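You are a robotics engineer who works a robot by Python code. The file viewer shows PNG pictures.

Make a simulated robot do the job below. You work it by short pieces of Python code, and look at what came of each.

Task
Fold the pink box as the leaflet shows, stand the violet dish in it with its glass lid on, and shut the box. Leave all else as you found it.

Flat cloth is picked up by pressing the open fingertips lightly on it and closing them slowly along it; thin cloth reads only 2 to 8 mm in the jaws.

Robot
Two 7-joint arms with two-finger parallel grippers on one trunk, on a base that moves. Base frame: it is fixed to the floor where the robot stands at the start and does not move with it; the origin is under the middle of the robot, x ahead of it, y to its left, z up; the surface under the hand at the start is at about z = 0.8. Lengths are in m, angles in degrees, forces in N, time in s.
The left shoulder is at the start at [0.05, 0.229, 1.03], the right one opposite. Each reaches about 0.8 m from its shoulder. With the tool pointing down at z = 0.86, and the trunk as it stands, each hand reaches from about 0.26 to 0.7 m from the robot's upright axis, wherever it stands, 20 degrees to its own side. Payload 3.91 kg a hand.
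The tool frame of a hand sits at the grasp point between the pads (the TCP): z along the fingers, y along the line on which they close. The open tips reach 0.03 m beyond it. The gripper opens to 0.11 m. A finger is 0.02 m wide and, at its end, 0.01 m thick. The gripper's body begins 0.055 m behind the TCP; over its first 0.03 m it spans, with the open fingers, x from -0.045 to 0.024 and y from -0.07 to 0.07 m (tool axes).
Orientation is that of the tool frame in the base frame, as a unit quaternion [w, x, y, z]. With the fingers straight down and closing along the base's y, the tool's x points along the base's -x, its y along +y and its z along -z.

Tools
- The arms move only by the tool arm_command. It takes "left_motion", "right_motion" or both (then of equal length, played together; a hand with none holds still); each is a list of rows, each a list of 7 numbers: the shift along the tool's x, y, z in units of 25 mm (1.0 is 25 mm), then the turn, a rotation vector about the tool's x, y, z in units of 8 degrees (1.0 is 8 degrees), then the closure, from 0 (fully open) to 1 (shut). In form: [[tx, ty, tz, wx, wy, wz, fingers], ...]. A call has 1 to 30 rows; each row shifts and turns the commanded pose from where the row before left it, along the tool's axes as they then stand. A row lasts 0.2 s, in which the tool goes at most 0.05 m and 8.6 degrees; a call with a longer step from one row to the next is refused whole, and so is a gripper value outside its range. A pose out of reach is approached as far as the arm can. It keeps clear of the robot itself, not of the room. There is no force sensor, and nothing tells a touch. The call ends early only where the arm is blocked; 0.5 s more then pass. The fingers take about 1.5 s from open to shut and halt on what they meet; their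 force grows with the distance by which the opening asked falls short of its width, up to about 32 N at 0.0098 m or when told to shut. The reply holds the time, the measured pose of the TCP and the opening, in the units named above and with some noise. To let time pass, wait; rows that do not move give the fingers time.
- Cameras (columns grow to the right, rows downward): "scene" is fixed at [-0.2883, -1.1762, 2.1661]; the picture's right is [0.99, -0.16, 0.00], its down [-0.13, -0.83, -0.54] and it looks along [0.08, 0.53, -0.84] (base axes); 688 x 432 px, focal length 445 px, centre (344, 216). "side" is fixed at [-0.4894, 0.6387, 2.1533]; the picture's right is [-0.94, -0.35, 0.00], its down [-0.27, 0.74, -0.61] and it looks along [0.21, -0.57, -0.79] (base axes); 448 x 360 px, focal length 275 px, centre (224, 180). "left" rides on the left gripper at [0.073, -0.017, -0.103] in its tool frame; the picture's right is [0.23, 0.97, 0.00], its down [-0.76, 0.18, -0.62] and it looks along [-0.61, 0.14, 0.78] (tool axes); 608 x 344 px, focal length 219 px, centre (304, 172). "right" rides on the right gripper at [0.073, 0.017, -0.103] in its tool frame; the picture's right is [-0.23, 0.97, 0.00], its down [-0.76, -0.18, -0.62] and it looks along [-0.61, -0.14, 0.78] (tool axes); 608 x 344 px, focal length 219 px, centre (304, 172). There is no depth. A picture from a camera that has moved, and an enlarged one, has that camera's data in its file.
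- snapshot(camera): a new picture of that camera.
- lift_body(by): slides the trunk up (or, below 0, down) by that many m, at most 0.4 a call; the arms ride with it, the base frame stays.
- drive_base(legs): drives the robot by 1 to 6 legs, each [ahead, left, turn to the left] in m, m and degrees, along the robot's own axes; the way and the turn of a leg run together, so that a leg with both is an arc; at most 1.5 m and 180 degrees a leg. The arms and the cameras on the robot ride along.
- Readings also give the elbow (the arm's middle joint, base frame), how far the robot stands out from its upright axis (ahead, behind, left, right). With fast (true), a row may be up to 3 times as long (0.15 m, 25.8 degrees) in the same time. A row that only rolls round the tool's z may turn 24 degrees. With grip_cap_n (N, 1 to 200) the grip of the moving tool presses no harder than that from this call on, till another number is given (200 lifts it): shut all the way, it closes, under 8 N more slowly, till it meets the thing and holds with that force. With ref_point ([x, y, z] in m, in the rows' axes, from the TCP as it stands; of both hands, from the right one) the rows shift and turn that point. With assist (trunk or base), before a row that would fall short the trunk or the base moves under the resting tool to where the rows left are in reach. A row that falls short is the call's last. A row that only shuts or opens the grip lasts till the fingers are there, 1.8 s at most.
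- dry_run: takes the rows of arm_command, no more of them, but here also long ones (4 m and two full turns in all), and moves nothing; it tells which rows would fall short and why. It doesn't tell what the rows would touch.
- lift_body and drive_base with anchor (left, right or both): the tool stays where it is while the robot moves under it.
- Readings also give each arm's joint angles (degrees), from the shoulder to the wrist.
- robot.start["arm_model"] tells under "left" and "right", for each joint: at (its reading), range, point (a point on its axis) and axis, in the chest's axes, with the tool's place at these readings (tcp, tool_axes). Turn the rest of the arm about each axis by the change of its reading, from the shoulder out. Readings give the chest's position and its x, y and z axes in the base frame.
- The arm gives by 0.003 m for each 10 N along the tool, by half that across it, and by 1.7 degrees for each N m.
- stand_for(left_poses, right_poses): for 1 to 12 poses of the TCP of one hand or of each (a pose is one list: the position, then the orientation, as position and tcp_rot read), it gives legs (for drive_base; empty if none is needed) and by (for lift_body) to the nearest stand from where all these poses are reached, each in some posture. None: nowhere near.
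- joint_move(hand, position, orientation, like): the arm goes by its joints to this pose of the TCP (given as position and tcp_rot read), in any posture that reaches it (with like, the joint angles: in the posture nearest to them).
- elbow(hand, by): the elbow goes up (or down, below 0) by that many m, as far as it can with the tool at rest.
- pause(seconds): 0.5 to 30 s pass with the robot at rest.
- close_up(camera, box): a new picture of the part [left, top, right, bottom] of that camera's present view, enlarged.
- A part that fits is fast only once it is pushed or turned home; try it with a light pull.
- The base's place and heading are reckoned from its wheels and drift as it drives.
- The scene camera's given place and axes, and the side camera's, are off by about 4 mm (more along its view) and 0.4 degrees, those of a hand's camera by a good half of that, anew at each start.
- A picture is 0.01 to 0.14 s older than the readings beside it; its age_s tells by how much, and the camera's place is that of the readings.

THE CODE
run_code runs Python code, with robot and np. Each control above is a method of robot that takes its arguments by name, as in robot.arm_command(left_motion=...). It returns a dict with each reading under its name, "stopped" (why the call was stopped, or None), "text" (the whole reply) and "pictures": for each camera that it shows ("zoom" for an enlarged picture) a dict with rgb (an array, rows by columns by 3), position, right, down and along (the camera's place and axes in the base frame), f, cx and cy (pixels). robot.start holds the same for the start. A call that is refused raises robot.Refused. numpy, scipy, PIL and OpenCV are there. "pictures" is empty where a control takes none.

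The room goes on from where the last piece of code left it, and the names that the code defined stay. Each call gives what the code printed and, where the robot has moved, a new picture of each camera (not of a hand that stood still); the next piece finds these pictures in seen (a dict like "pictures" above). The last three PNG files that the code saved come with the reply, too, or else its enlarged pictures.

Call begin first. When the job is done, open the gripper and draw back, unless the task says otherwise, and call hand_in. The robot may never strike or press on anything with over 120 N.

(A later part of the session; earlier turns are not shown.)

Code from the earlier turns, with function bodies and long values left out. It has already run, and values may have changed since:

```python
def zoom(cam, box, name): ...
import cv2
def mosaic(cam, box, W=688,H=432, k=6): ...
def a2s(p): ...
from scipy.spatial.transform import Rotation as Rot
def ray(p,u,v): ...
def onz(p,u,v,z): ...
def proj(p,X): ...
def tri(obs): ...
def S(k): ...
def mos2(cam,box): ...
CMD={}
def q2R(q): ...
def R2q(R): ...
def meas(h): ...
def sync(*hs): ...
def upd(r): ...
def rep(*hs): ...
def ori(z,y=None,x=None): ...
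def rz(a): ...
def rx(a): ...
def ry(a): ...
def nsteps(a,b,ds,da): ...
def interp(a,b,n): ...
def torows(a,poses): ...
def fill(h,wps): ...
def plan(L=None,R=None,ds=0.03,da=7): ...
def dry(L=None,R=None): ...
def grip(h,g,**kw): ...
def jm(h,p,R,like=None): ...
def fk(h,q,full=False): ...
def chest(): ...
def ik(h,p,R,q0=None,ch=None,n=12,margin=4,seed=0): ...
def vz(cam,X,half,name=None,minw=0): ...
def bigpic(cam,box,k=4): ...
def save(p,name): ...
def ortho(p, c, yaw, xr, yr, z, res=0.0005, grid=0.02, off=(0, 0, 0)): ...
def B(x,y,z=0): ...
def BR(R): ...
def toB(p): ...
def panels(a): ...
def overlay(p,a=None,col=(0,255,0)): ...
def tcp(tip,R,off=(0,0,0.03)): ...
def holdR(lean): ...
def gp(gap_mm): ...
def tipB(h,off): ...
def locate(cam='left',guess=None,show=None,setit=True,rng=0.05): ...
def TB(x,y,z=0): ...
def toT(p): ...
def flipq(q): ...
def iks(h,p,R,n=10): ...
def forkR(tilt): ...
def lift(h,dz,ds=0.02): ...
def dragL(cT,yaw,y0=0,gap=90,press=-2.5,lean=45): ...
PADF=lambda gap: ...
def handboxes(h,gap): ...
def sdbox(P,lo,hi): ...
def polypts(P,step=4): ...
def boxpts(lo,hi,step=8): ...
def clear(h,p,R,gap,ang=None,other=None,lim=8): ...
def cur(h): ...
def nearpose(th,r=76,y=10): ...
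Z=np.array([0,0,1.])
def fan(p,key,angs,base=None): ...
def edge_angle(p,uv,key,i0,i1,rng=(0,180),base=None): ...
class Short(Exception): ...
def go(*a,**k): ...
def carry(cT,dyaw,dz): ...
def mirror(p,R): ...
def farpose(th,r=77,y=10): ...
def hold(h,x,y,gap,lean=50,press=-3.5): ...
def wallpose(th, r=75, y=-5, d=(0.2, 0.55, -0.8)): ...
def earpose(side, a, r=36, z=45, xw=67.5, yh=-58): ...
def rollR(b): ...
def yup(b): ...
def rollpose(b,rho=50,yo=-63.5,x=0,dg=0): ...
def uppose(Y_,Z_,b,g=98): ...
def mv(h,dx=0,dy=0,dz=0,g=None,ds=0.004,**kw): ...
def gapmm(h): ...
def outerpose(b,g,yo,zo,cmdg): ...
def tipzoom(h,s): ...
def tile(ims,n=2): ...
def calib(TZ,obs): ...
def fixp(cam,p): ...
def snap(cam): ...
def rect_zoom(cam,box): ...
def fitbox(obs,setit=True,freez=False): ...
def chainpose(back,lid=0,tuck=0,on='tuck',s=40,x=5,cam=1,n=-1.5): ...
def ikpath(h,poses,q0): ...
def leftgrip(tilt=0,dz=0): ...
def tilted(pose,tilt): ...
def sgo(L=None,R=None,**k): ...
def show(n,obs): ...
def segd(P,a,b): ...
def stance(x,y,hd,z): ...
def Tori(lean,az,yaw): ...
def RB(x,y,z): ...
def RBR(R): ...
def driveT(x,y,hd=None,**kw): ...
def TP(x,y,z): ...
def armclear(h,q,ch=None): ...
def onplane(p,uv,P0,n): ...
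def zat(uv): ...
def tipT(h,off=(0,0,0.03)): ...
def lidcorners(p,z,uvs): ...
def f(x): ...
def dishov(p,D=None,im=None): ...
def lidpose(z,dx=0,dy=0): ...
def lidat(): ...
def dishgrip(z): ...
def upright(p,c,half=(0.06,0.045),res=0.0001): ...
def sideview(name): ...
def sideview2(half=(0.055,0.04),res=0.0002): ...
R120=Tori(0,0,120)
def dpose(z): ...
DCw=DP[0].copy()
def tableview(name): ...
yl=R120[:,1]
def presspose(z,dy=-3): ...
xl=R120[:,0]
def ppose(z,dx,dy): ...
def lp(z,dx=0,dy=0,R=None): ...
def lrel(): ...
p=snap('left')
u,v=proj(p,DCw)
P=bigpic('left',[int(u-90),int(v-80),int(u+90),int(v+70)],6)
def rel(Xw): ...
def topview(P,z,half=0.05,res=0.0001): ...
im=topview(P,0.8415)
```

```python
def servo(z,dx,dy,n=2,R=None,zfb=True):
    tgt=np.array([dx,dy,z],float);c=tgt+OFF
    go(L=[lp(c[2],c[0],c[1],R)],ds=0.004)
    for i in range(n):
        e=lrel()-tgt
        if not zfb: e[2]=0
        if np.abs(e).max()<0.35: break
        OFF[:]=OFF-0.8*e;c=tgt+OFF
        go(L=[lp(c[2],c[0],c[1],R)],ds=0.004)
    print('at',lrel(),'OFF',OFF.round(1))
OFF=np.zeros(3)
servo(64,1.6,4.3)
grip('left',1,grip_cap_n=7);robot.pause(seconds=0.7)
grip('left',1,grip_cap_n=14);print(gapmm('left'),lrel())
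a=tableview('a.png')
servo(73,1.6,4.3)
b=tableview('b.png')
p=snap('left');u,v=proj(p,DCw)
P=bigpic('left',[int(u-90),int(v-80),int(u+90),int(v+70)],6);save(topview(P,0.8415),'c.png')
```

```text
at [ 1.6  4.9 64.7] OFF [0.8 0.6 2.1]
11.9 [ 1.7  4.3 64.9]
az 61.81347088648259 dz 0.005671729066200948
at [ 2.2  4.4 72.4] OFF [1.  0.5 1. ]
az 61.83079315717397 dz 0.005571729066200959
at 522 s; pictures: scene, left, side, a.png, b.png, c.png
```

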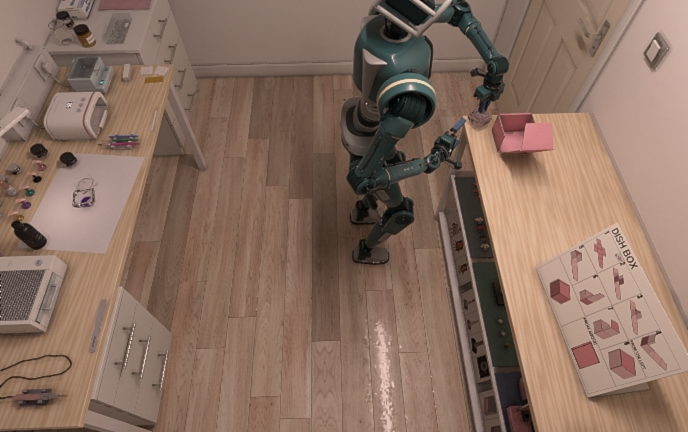

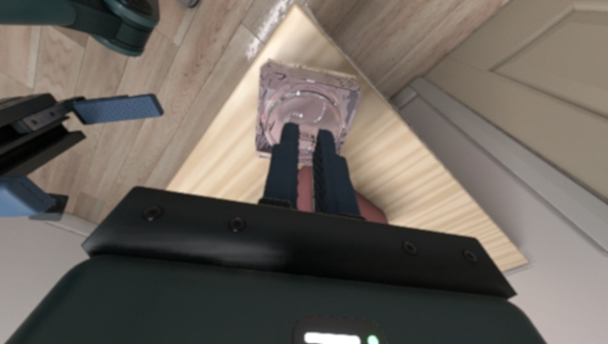

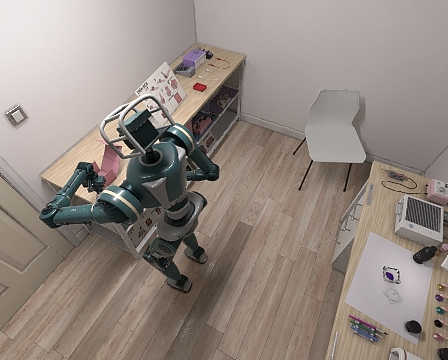

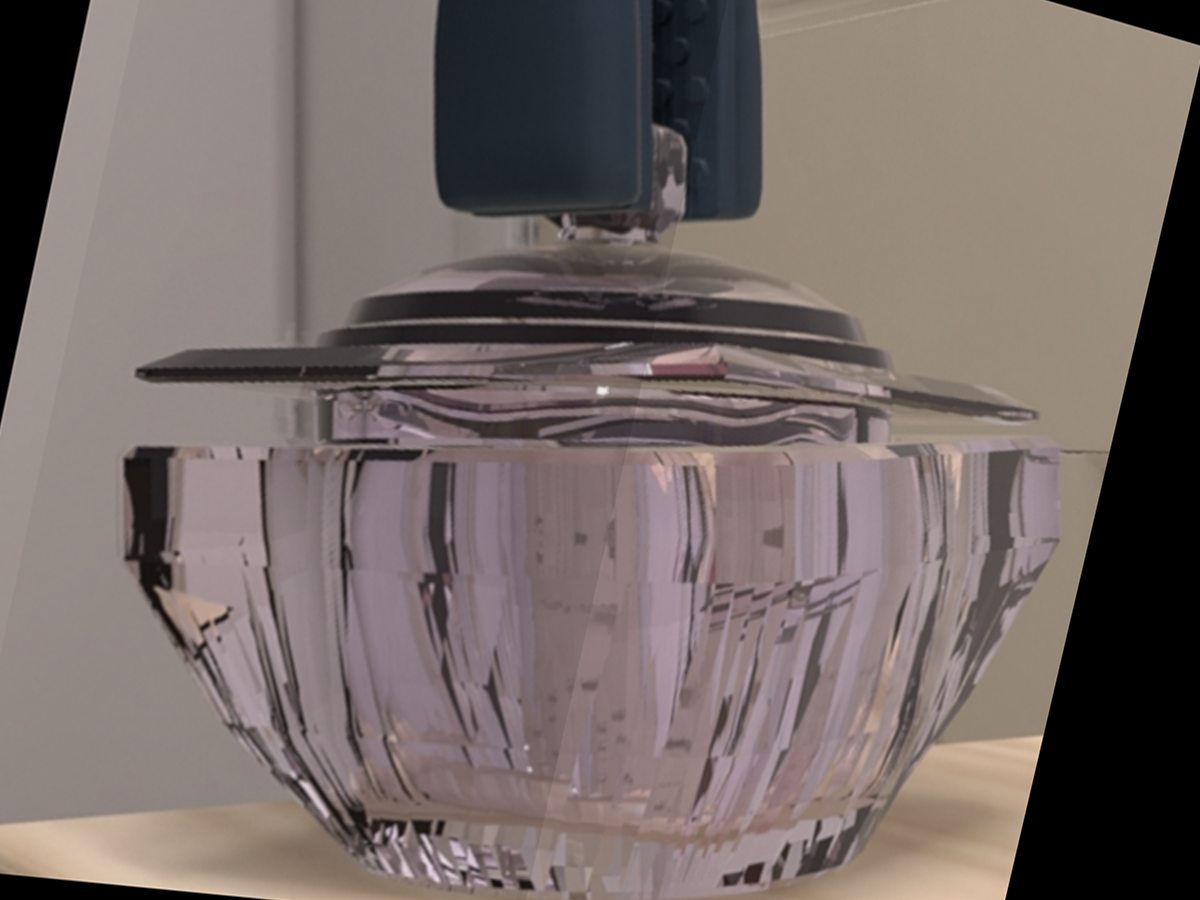

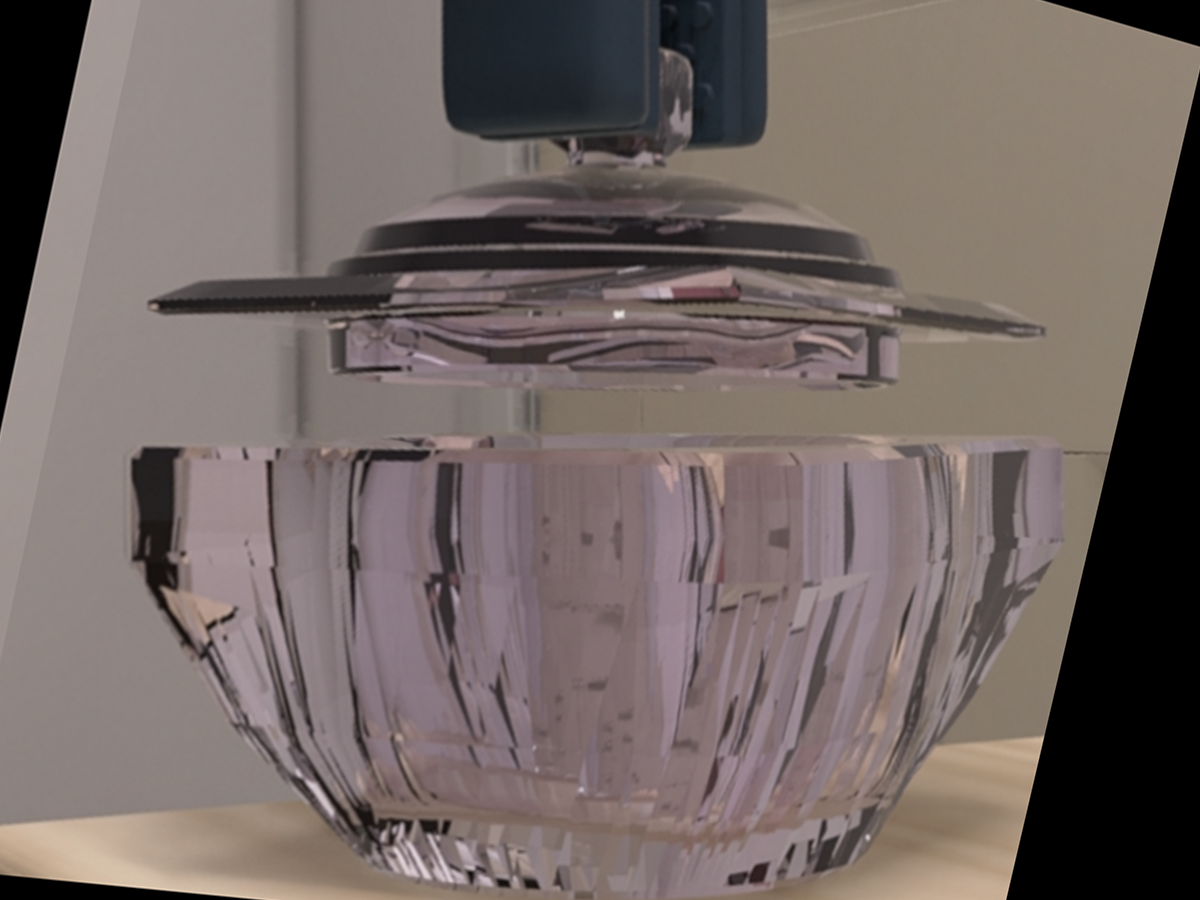

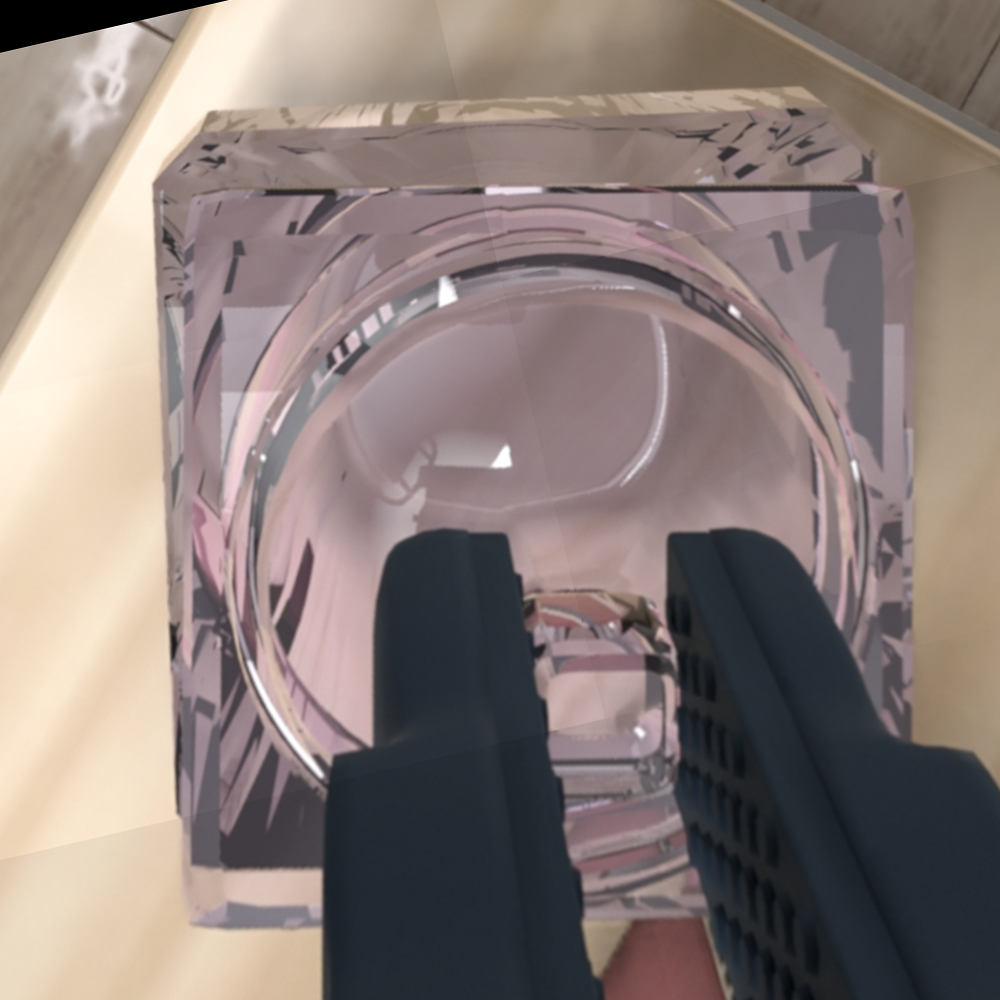

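```python
Rc=Rot.from_rotvec(np.radians(0.85)*np.cross(Z,xl)).as_matrix()@Rot.from_rotvec(np.radians(-0.7)*np.cross(Z,yl)).as_matrix()
print('xl end dz',(Rc@xl)[2]*67,'yl end dz',(Rc@yl)[2]*67)
RL=rz(2.3)@Rc@R120
sh=(Rc@np.array([0,0,-23.7]));print('plug shift',sh@xl,sh@yl)
dx=2.2+0.3-sh@xl;dy=4.4-0.3-sh@yl
OFF[2]=0.5
servo(68,dx,dy,R=RL,n=3)
rep()
b=tableview('b.png')
p=snap('left');u,v=proj(p,DCw)
P=bigpic('left',[int(u-90),int(v-80),int(u+90),int(v+70)],6);save(topview(P,0.8415),'c.png');print(rel(P['position']))
```

```text
xl end dz -0.9939285497672731 yl end dz 0.818448983085112
plug shift -0.35155744222758484 0.2895429197953579
at [ 3.4  4.5 68.5] OFF [ 1.4 -0.1  0.7]
left p [0.4653 0.0509 0.8985] err mm [ 1.2 -0.5 -0.2] rot err [ 0.   0.3 -0.2] z [ 0.01 -0.01 -1.  ] y [0.91 0.42 0.01] gap 0.0112 q [73.8, 28.2, -91.0, 100.5, 73.6, -83.7, 14.1]
right p [ 0.3328 -0.0549  0.8638] err mm [0.5 1.4 1.8] rot err [ 0.1 -0.2 -0.1] z [0.74 0.67 0.  ] y [ 0.  0. -1.] gap 0.1095 q [-30.3, 14.7, -19.9, 113.7, -66.9, 25.7, -23.3]
t 524.0 base [0.0303, 0.0194, -6.0] chest [0.0309, 0.019, 1.2036] out [0.488, 0.295, 0.414, 0.362]
az 61.84812289369935 dz 0.005571729066200959
[ 77.1 -18.4 197.1]
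at 524 s; pictures: scene, left, side, b.png, c.png
```

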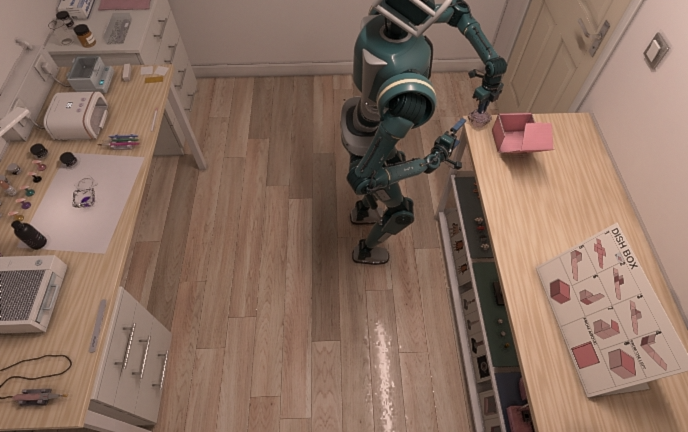

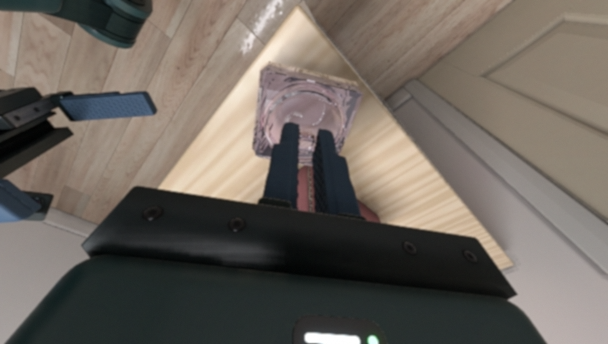

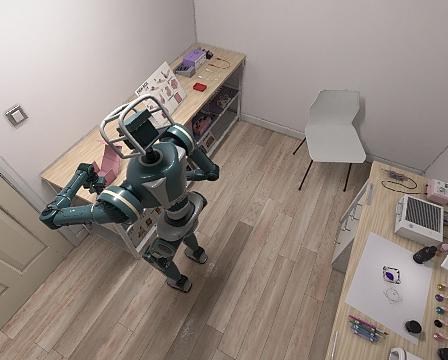

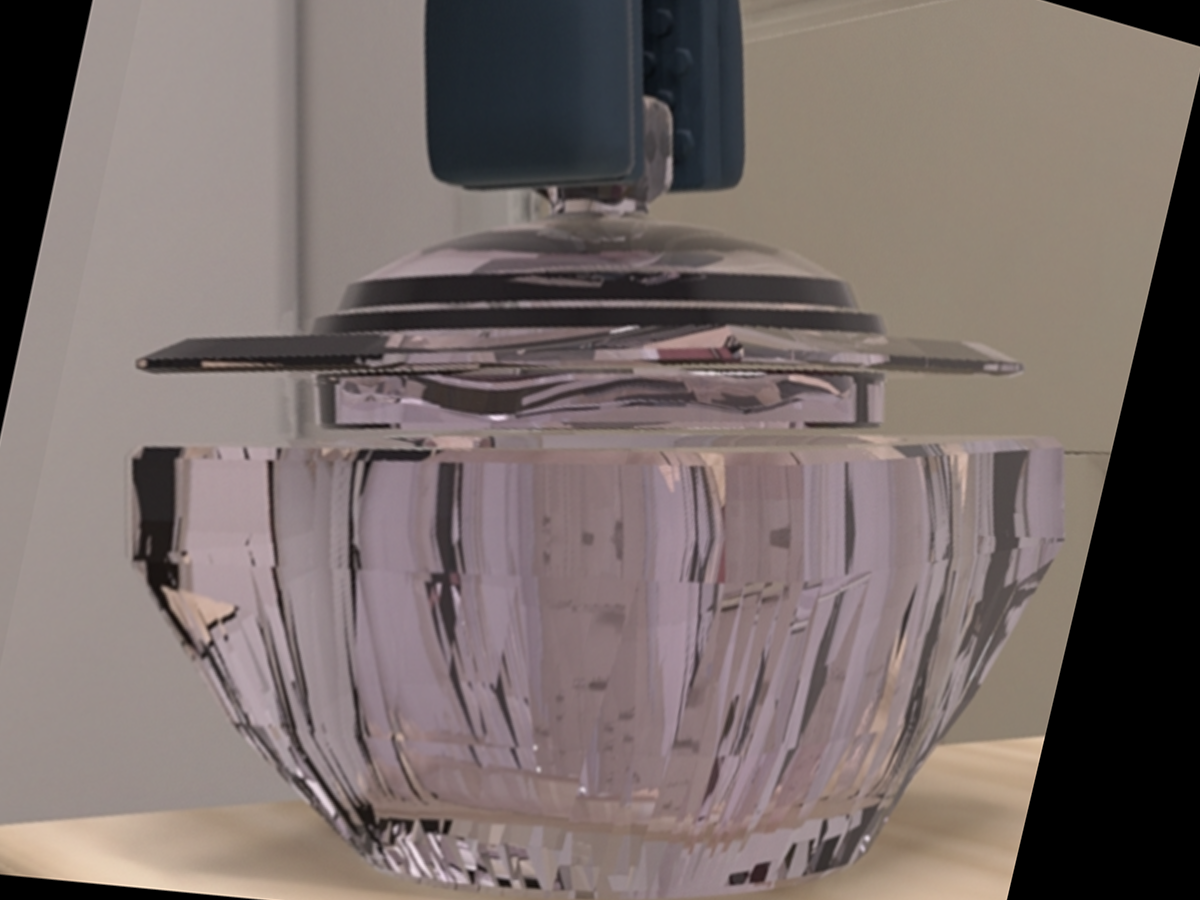

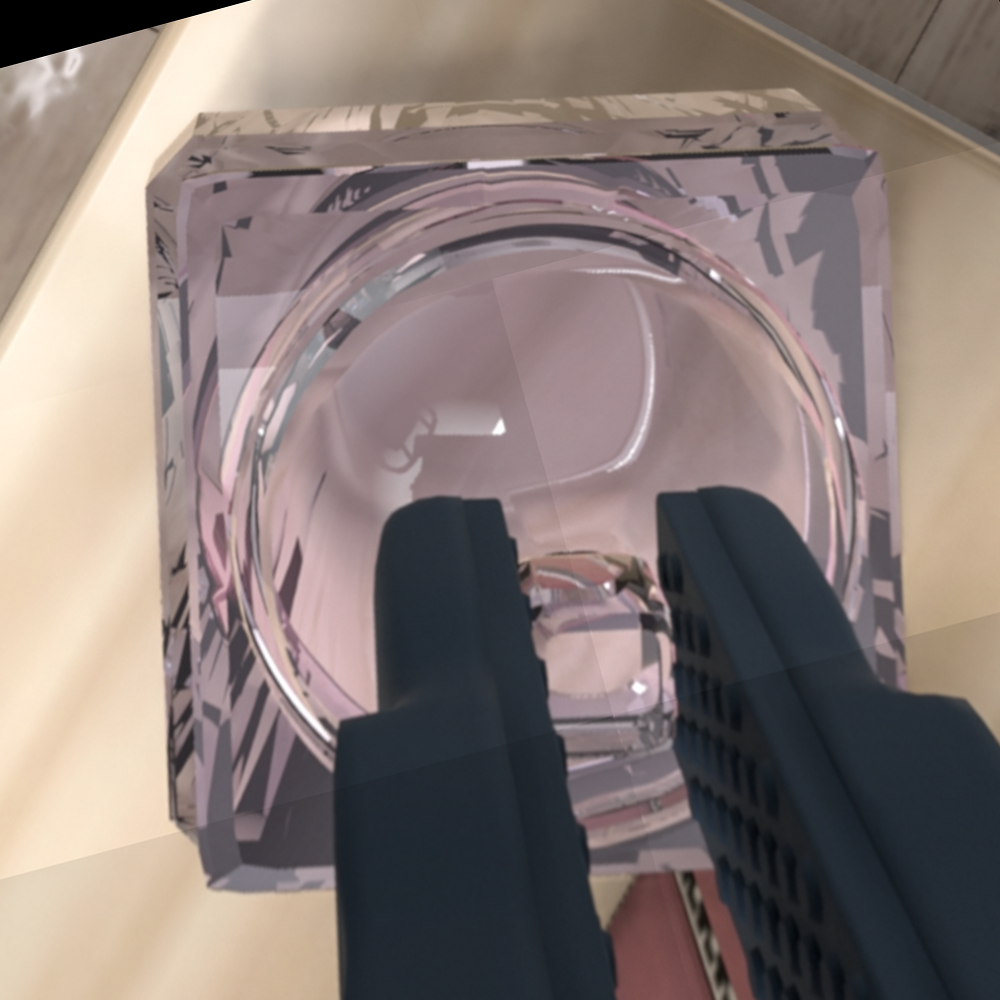

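```python
c=CMD['left'][0]
def nudge(dx=0,dy=0,dz=0,ds=0.002):
    go(L=[(CMD['left'][0]+(dx*xl+dy*yl+dz*Z)/1000,)],ds=ds);print(lrel())
nudge(-2.0,-0.5,0)
def both():
    global P
    b=tableview('b.png')
    p=snap('left');u,v=proj(p,DCw)
    P=bigpic('left',[int(u-90),int(v-80),int(u+90),int(v+70)],6);save(topview(P,0.8415),'c.png');print('cam',rel(P['position']))
both()
```

```text
[ 1.1  3.7 68.4]
az 61.83079315717397 dz 0.005571729066200959
cam [ 75.9 -17.9 198.3]
at 525 s; pictures: scene, side, b.png, c.png
```

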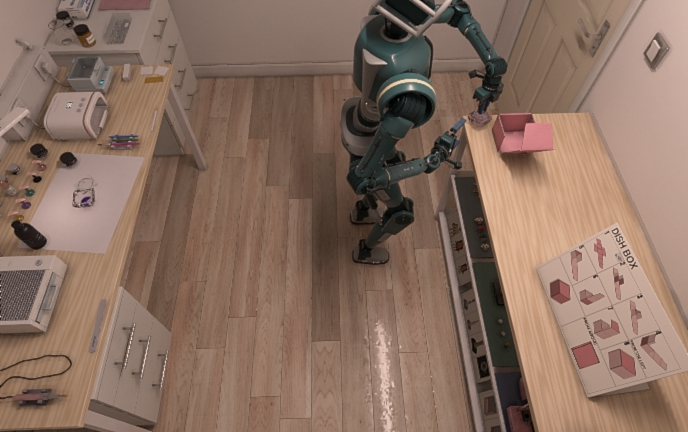

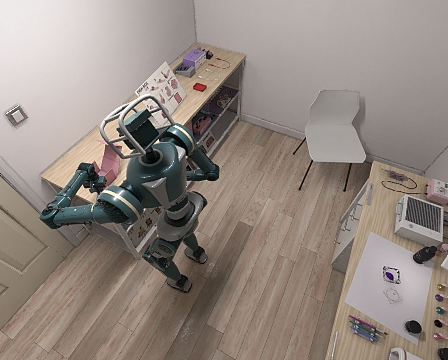

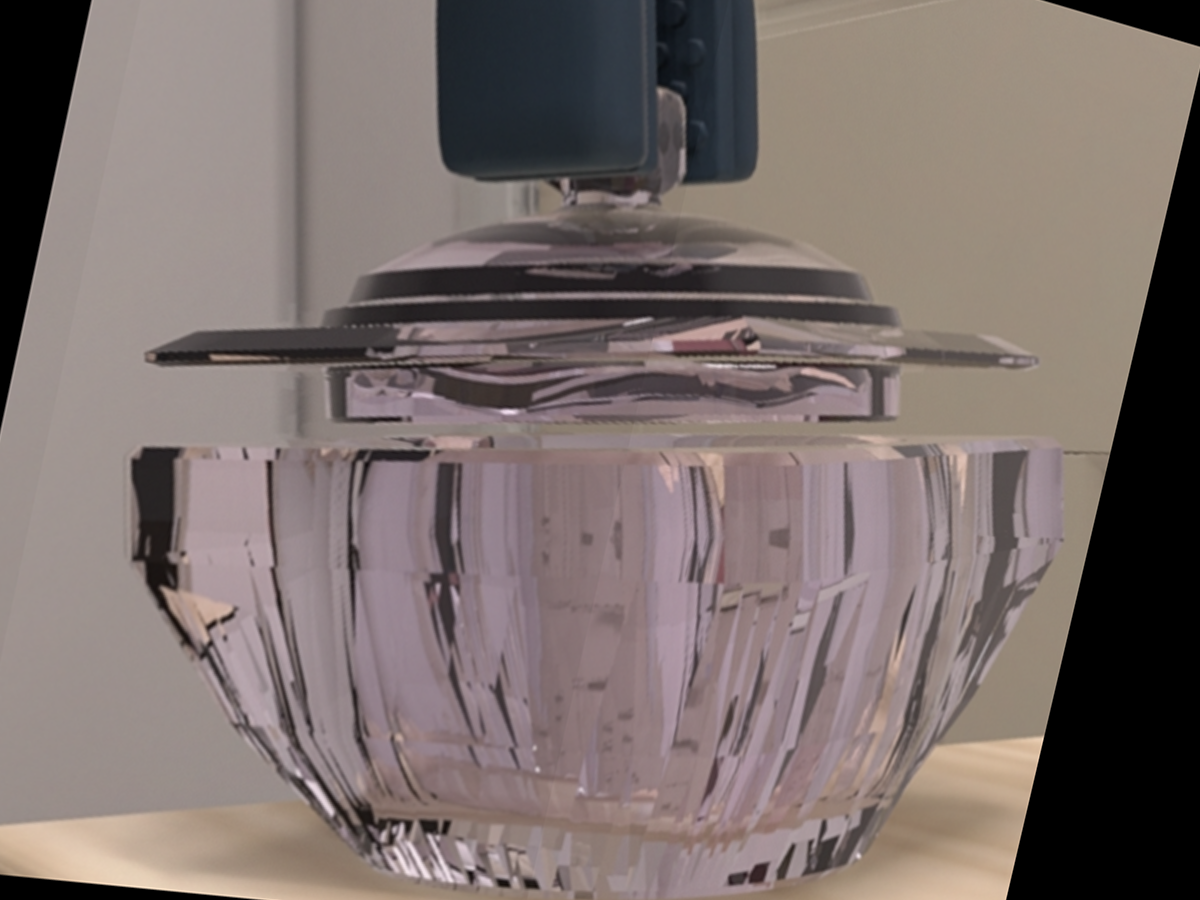

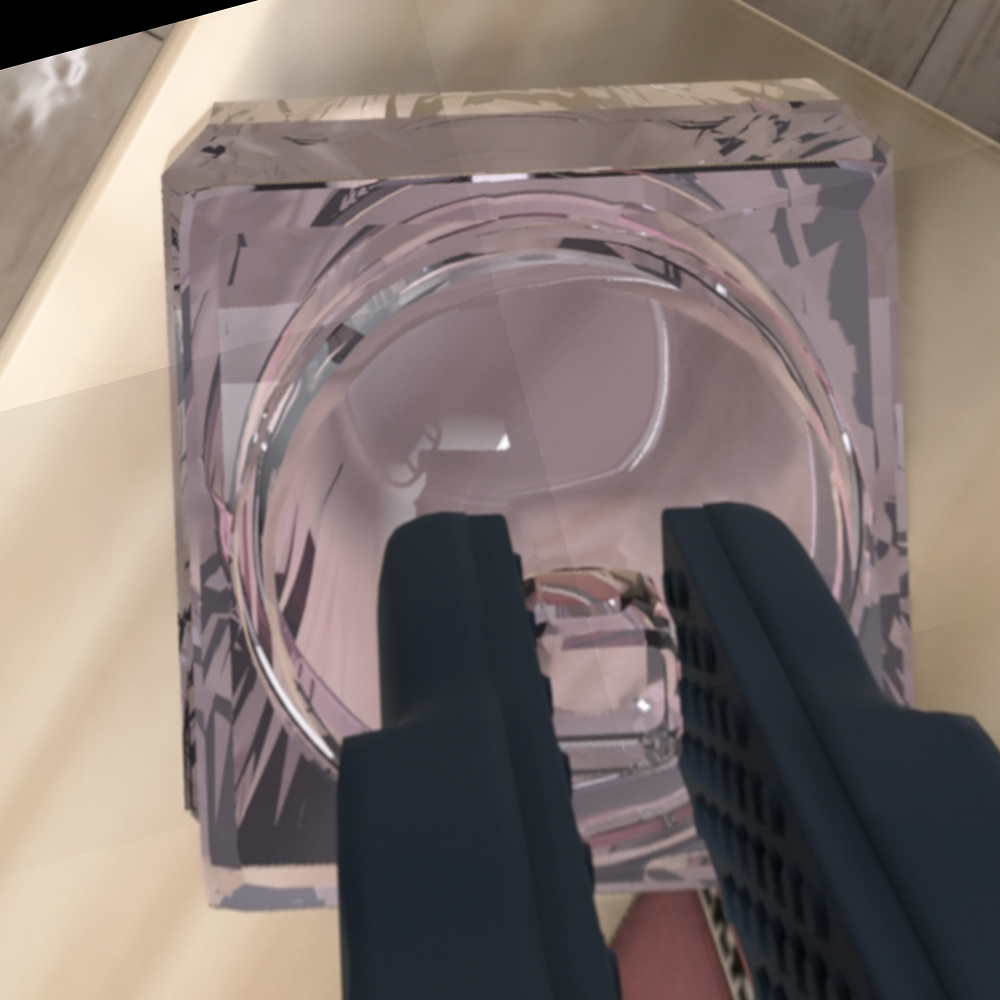

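```python
nudge(0.2,0.4,-2.5);nudge(0,0,-2);tableview('a.png');nudge(0,0,-2);nudge(0,0,-2)
print((CMD['left'][0][2]-0.83)*1000)
both()
```

```text
[ 1.5  5.8 66.9]
[ 1.5  5.7 66.6]
az 61.808638995913704 dz 0.005670533438053016
[ 0.4  4.  66.1]
[ 1.   3.5 65.8]
60.154460105445565
az 61.82615504700876 dz 0.005070533438052971
cam [ 76.4 -18.1 194.5]
at 527 s; pictures: scene, left, side, a.png, b.png, c.png
```

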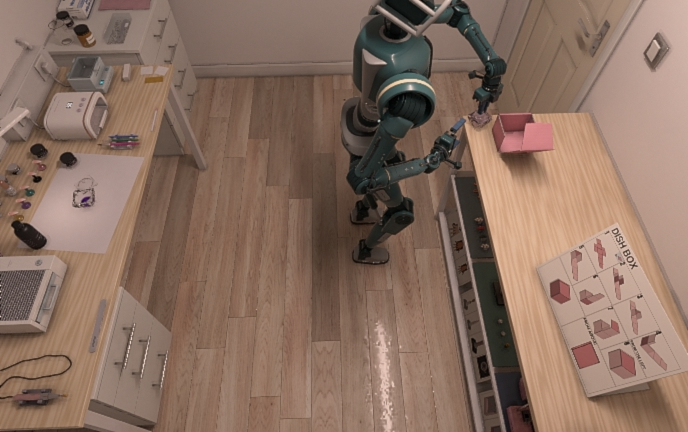

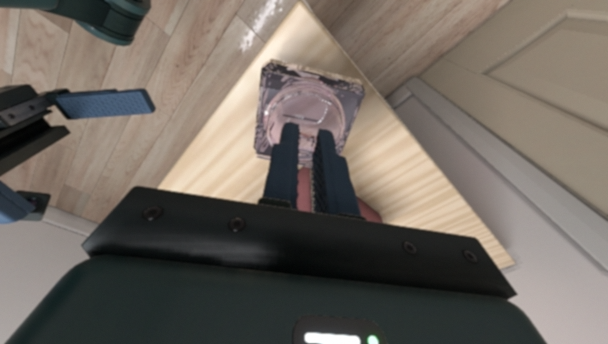

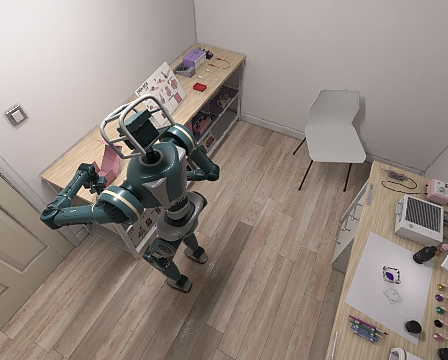

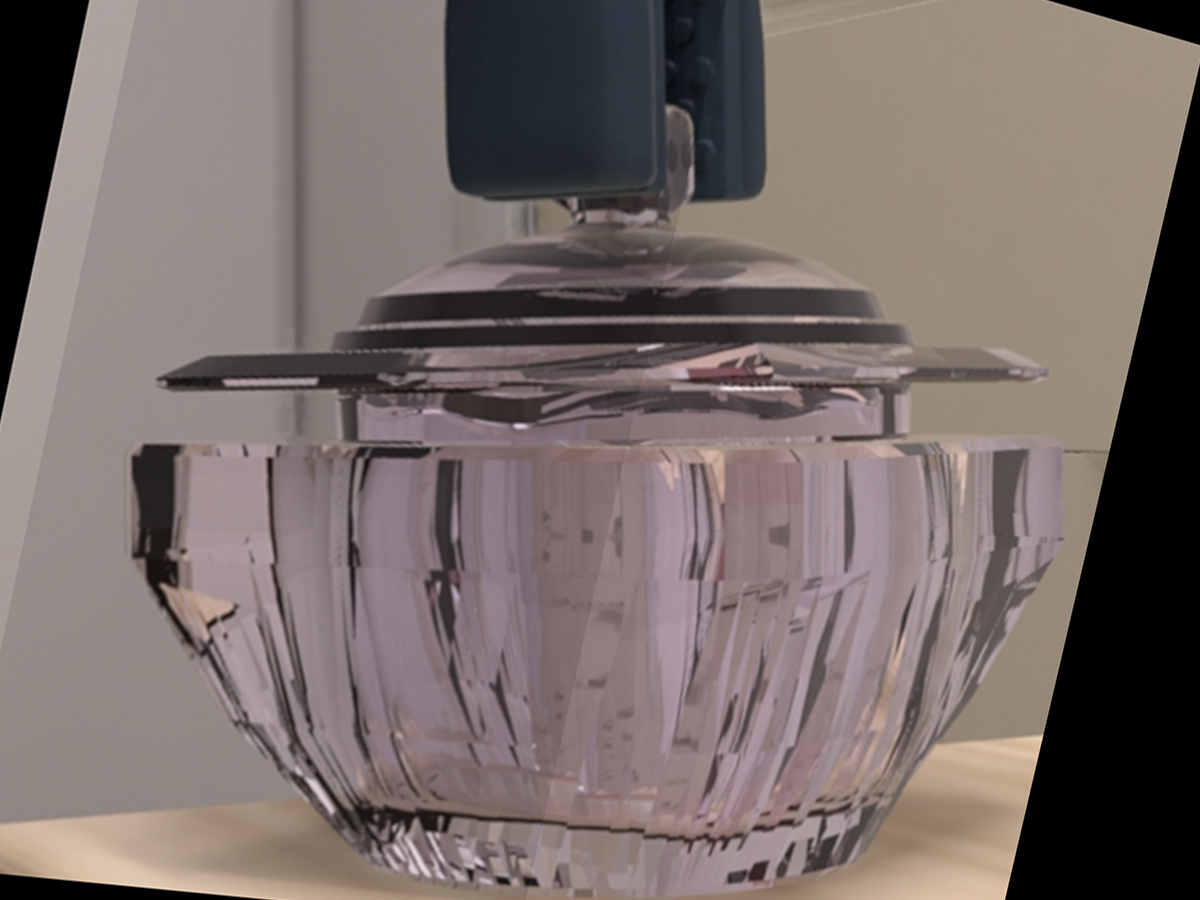

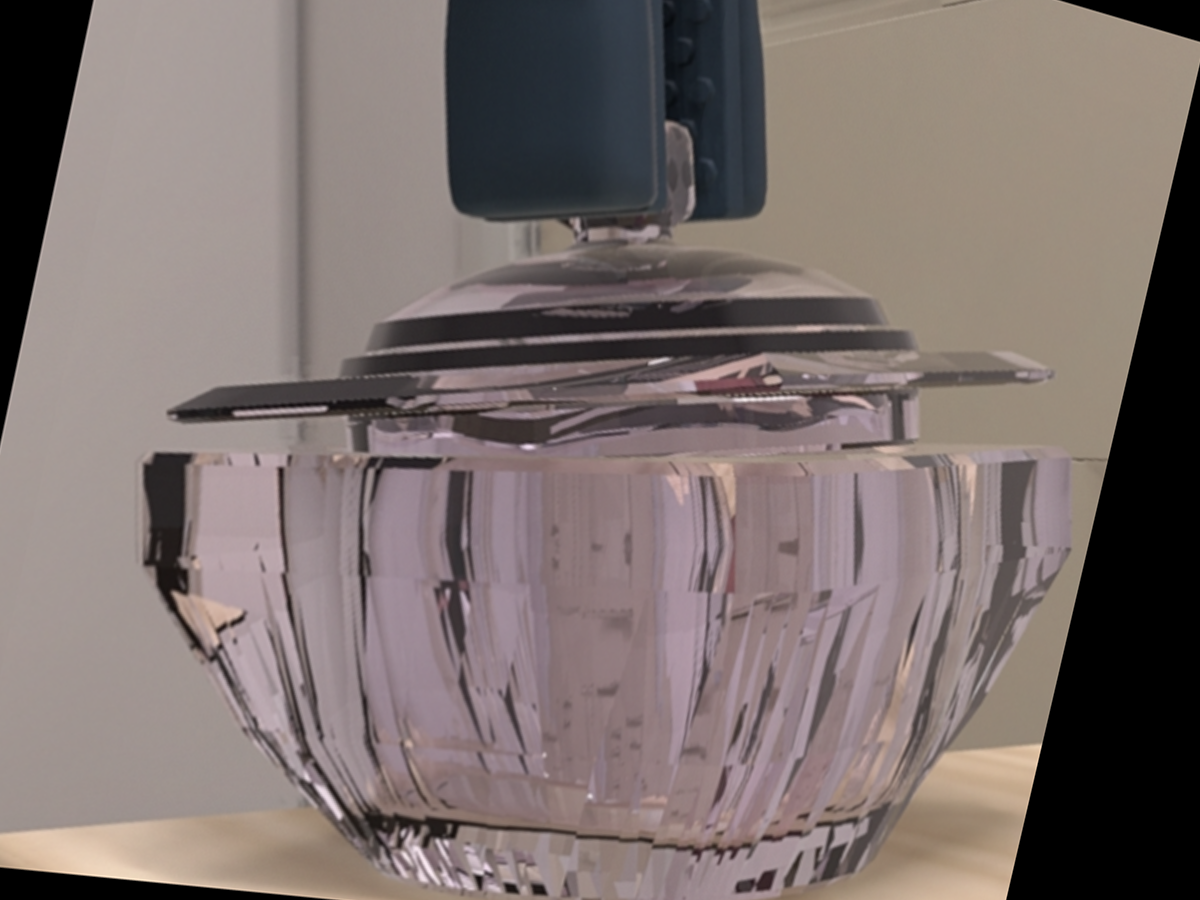

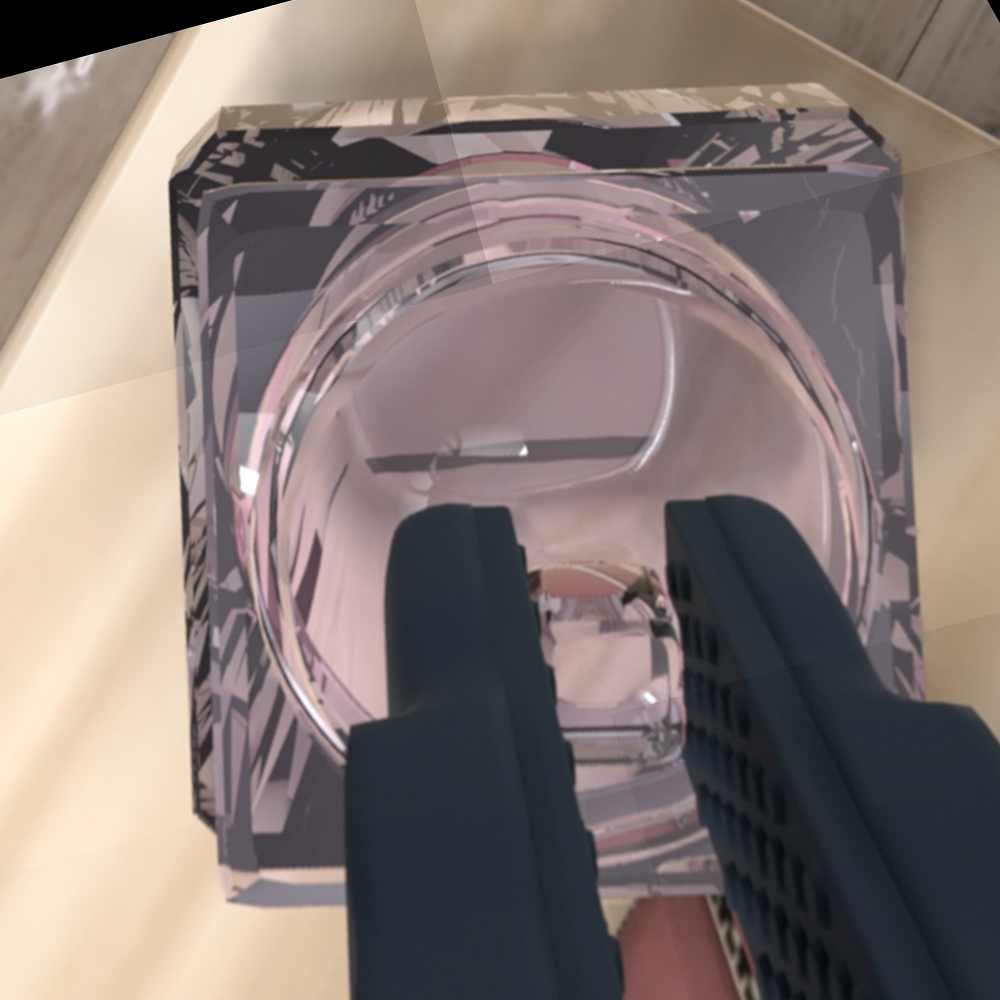

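```python
nudge(0,0,3.5);nudge(1,-1,0);tableview('a.png');nudge(1,-1,0);print((CMD['left'][0][2]-0.83)*1000)
both()
```

```text
[ 1.4  3.5 65.6]
[ 1.3  3.5 65.6]
az 61.93277312884701 dz 0.005070533438052971
[ 1.5  3.4 65.5]
63.65446010544551
az 61.962510277281375 dz 0.004870533438052993
cam [ 77.  -18.1 194.1]
at 528 s; pictures: scene, side, a.png, b.png, c.png
```

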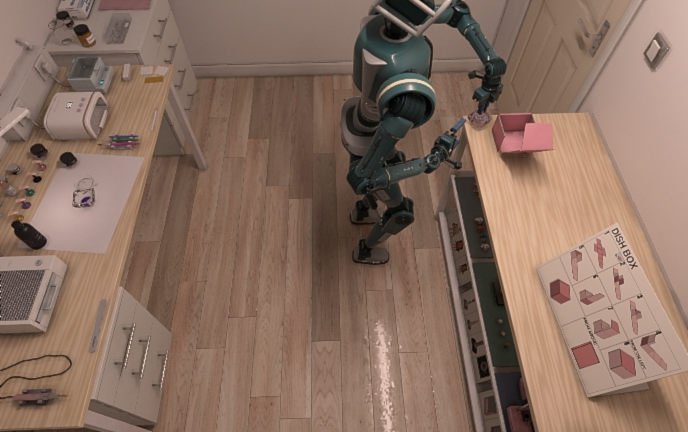

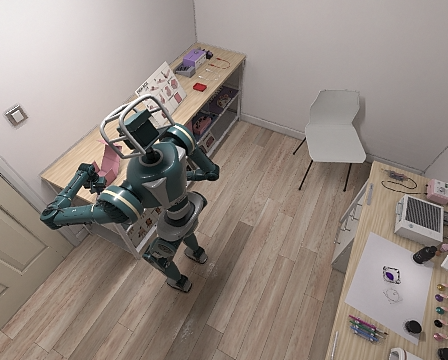

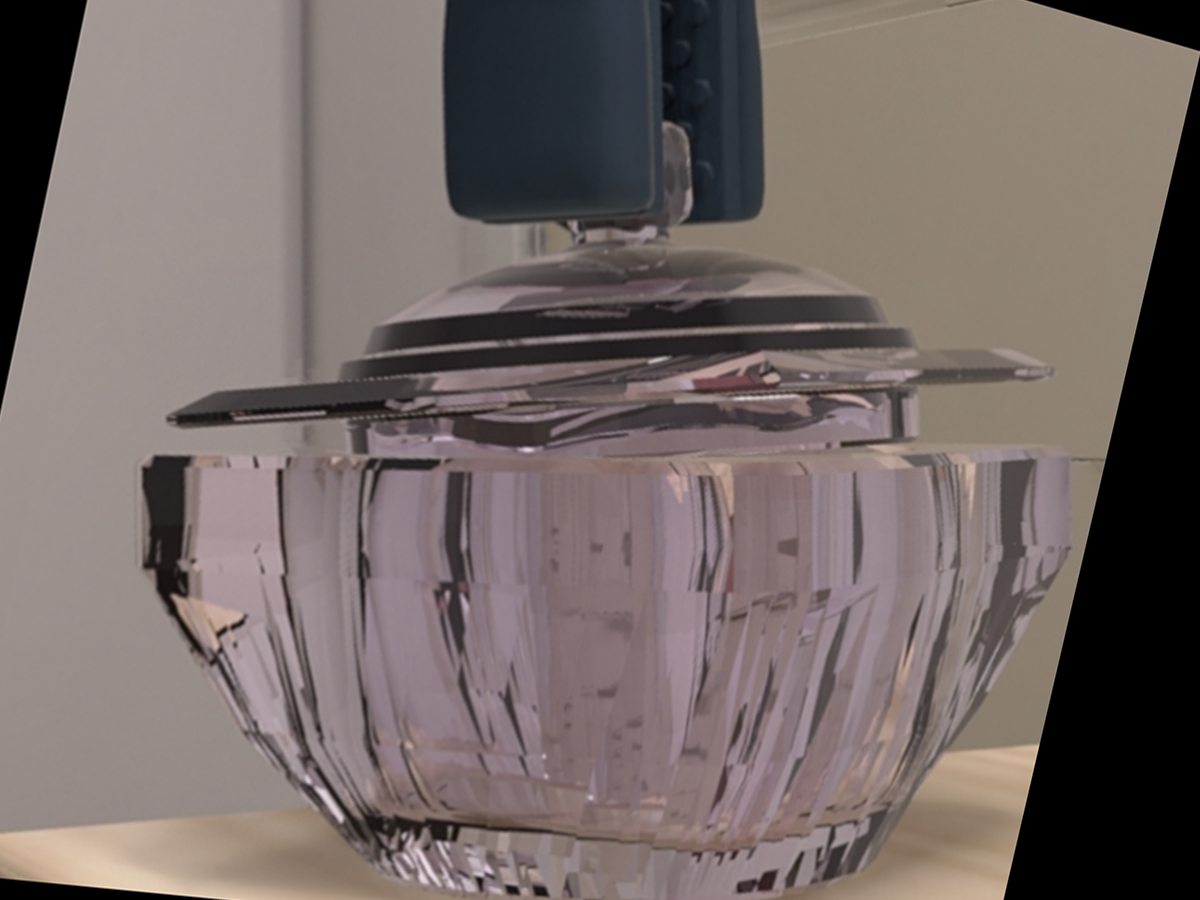

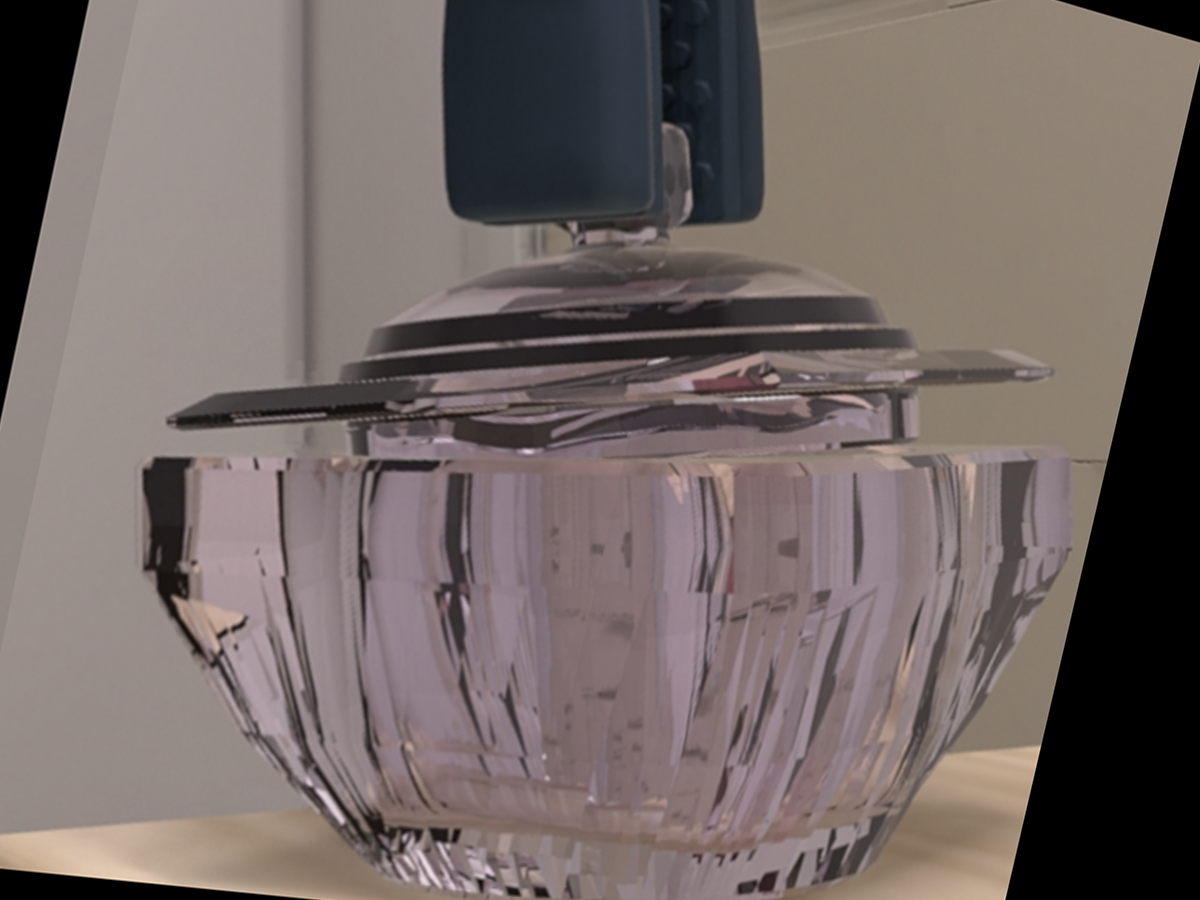

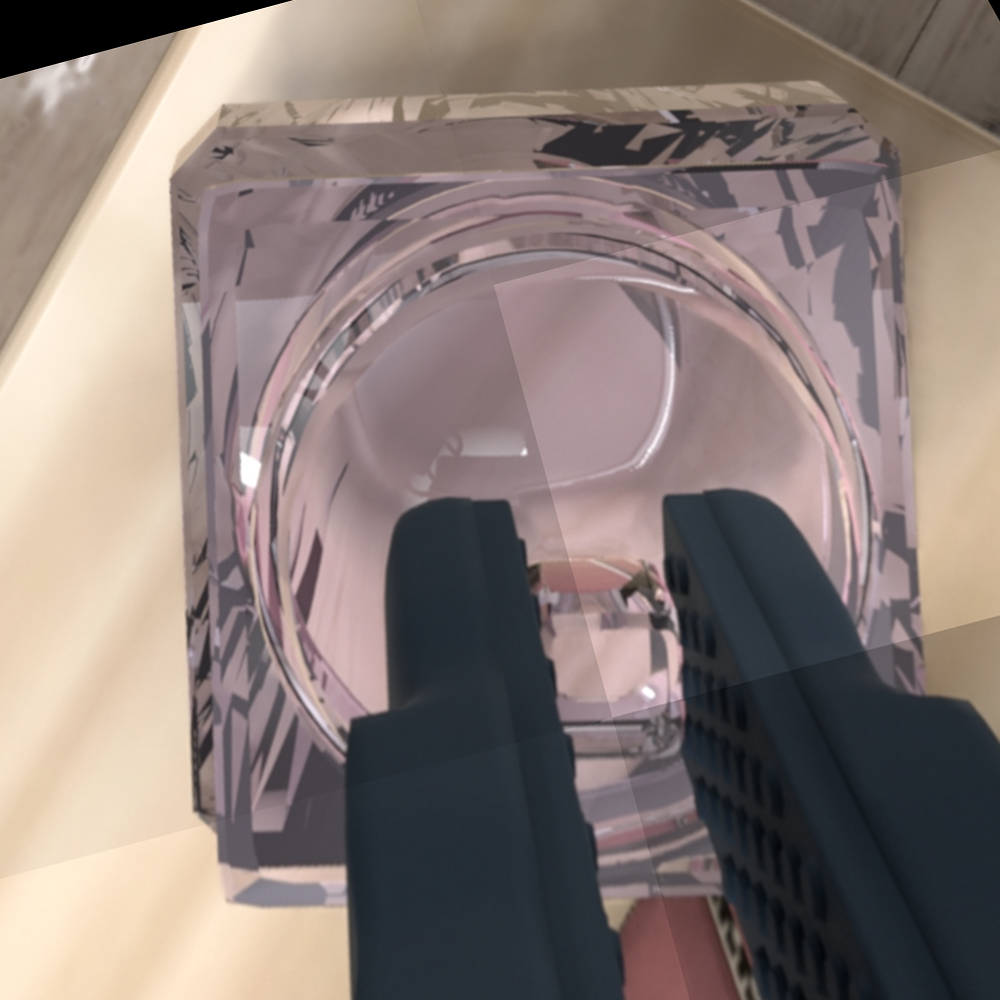

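```python
nudge(0,0,1.2);nudge(1.0,-1.0,0);nudge(1.0,-1.0,0);tableview('a.png');nudge(0.7,-0.7,0);print((CMD['left'][0][2]-0.83)*1000)
rep()
both()
```

```text
[ 1.5  3.4 65.5]
[ 4.   1.4 64.5]
[ 3.7  1.2 63.4]
az 61.93433350270968 dz 0.005571729066200959
[ 5.3 -0.2 64.8]
64.85446010544548
left p [0.46   0.0508 0.8948] err mm [ 1.4 -1.4 -0.1] rot err [ 0.1 -0.1 -0.3] z [ 0.02 -0.01 -1.  ] y [0.91 0.42 0.01] gap 0.0112 q [74.3, 28.5, -92.3, 101.9, 73.4, -82.7, 15.5]
right p [ 0.3328 -0.0549  0.8642] err mm [0.5 1.4 2.2] rot err [ 0.1 -0.2 -0.1] z [0.74 0.67 0.  ] y [ 0.  0. -1.] gap 0.1095 q [-30.3, 15.0, -20.1, 114.2, -67.2, 25.3, -22.8]
t 529.7 base [0.0303, 0.0194, -6.0] chest [0.0315, 0.0198, 1.2017] out [0.482, 0.295, 0.416, 0.364]
az 61.93433350270968 dz 0.005771729066200937
cam [ 80.1 -23.7 194.3]
at 530 s; pictures: scene, left, side, a.png, b.png, c.png
```

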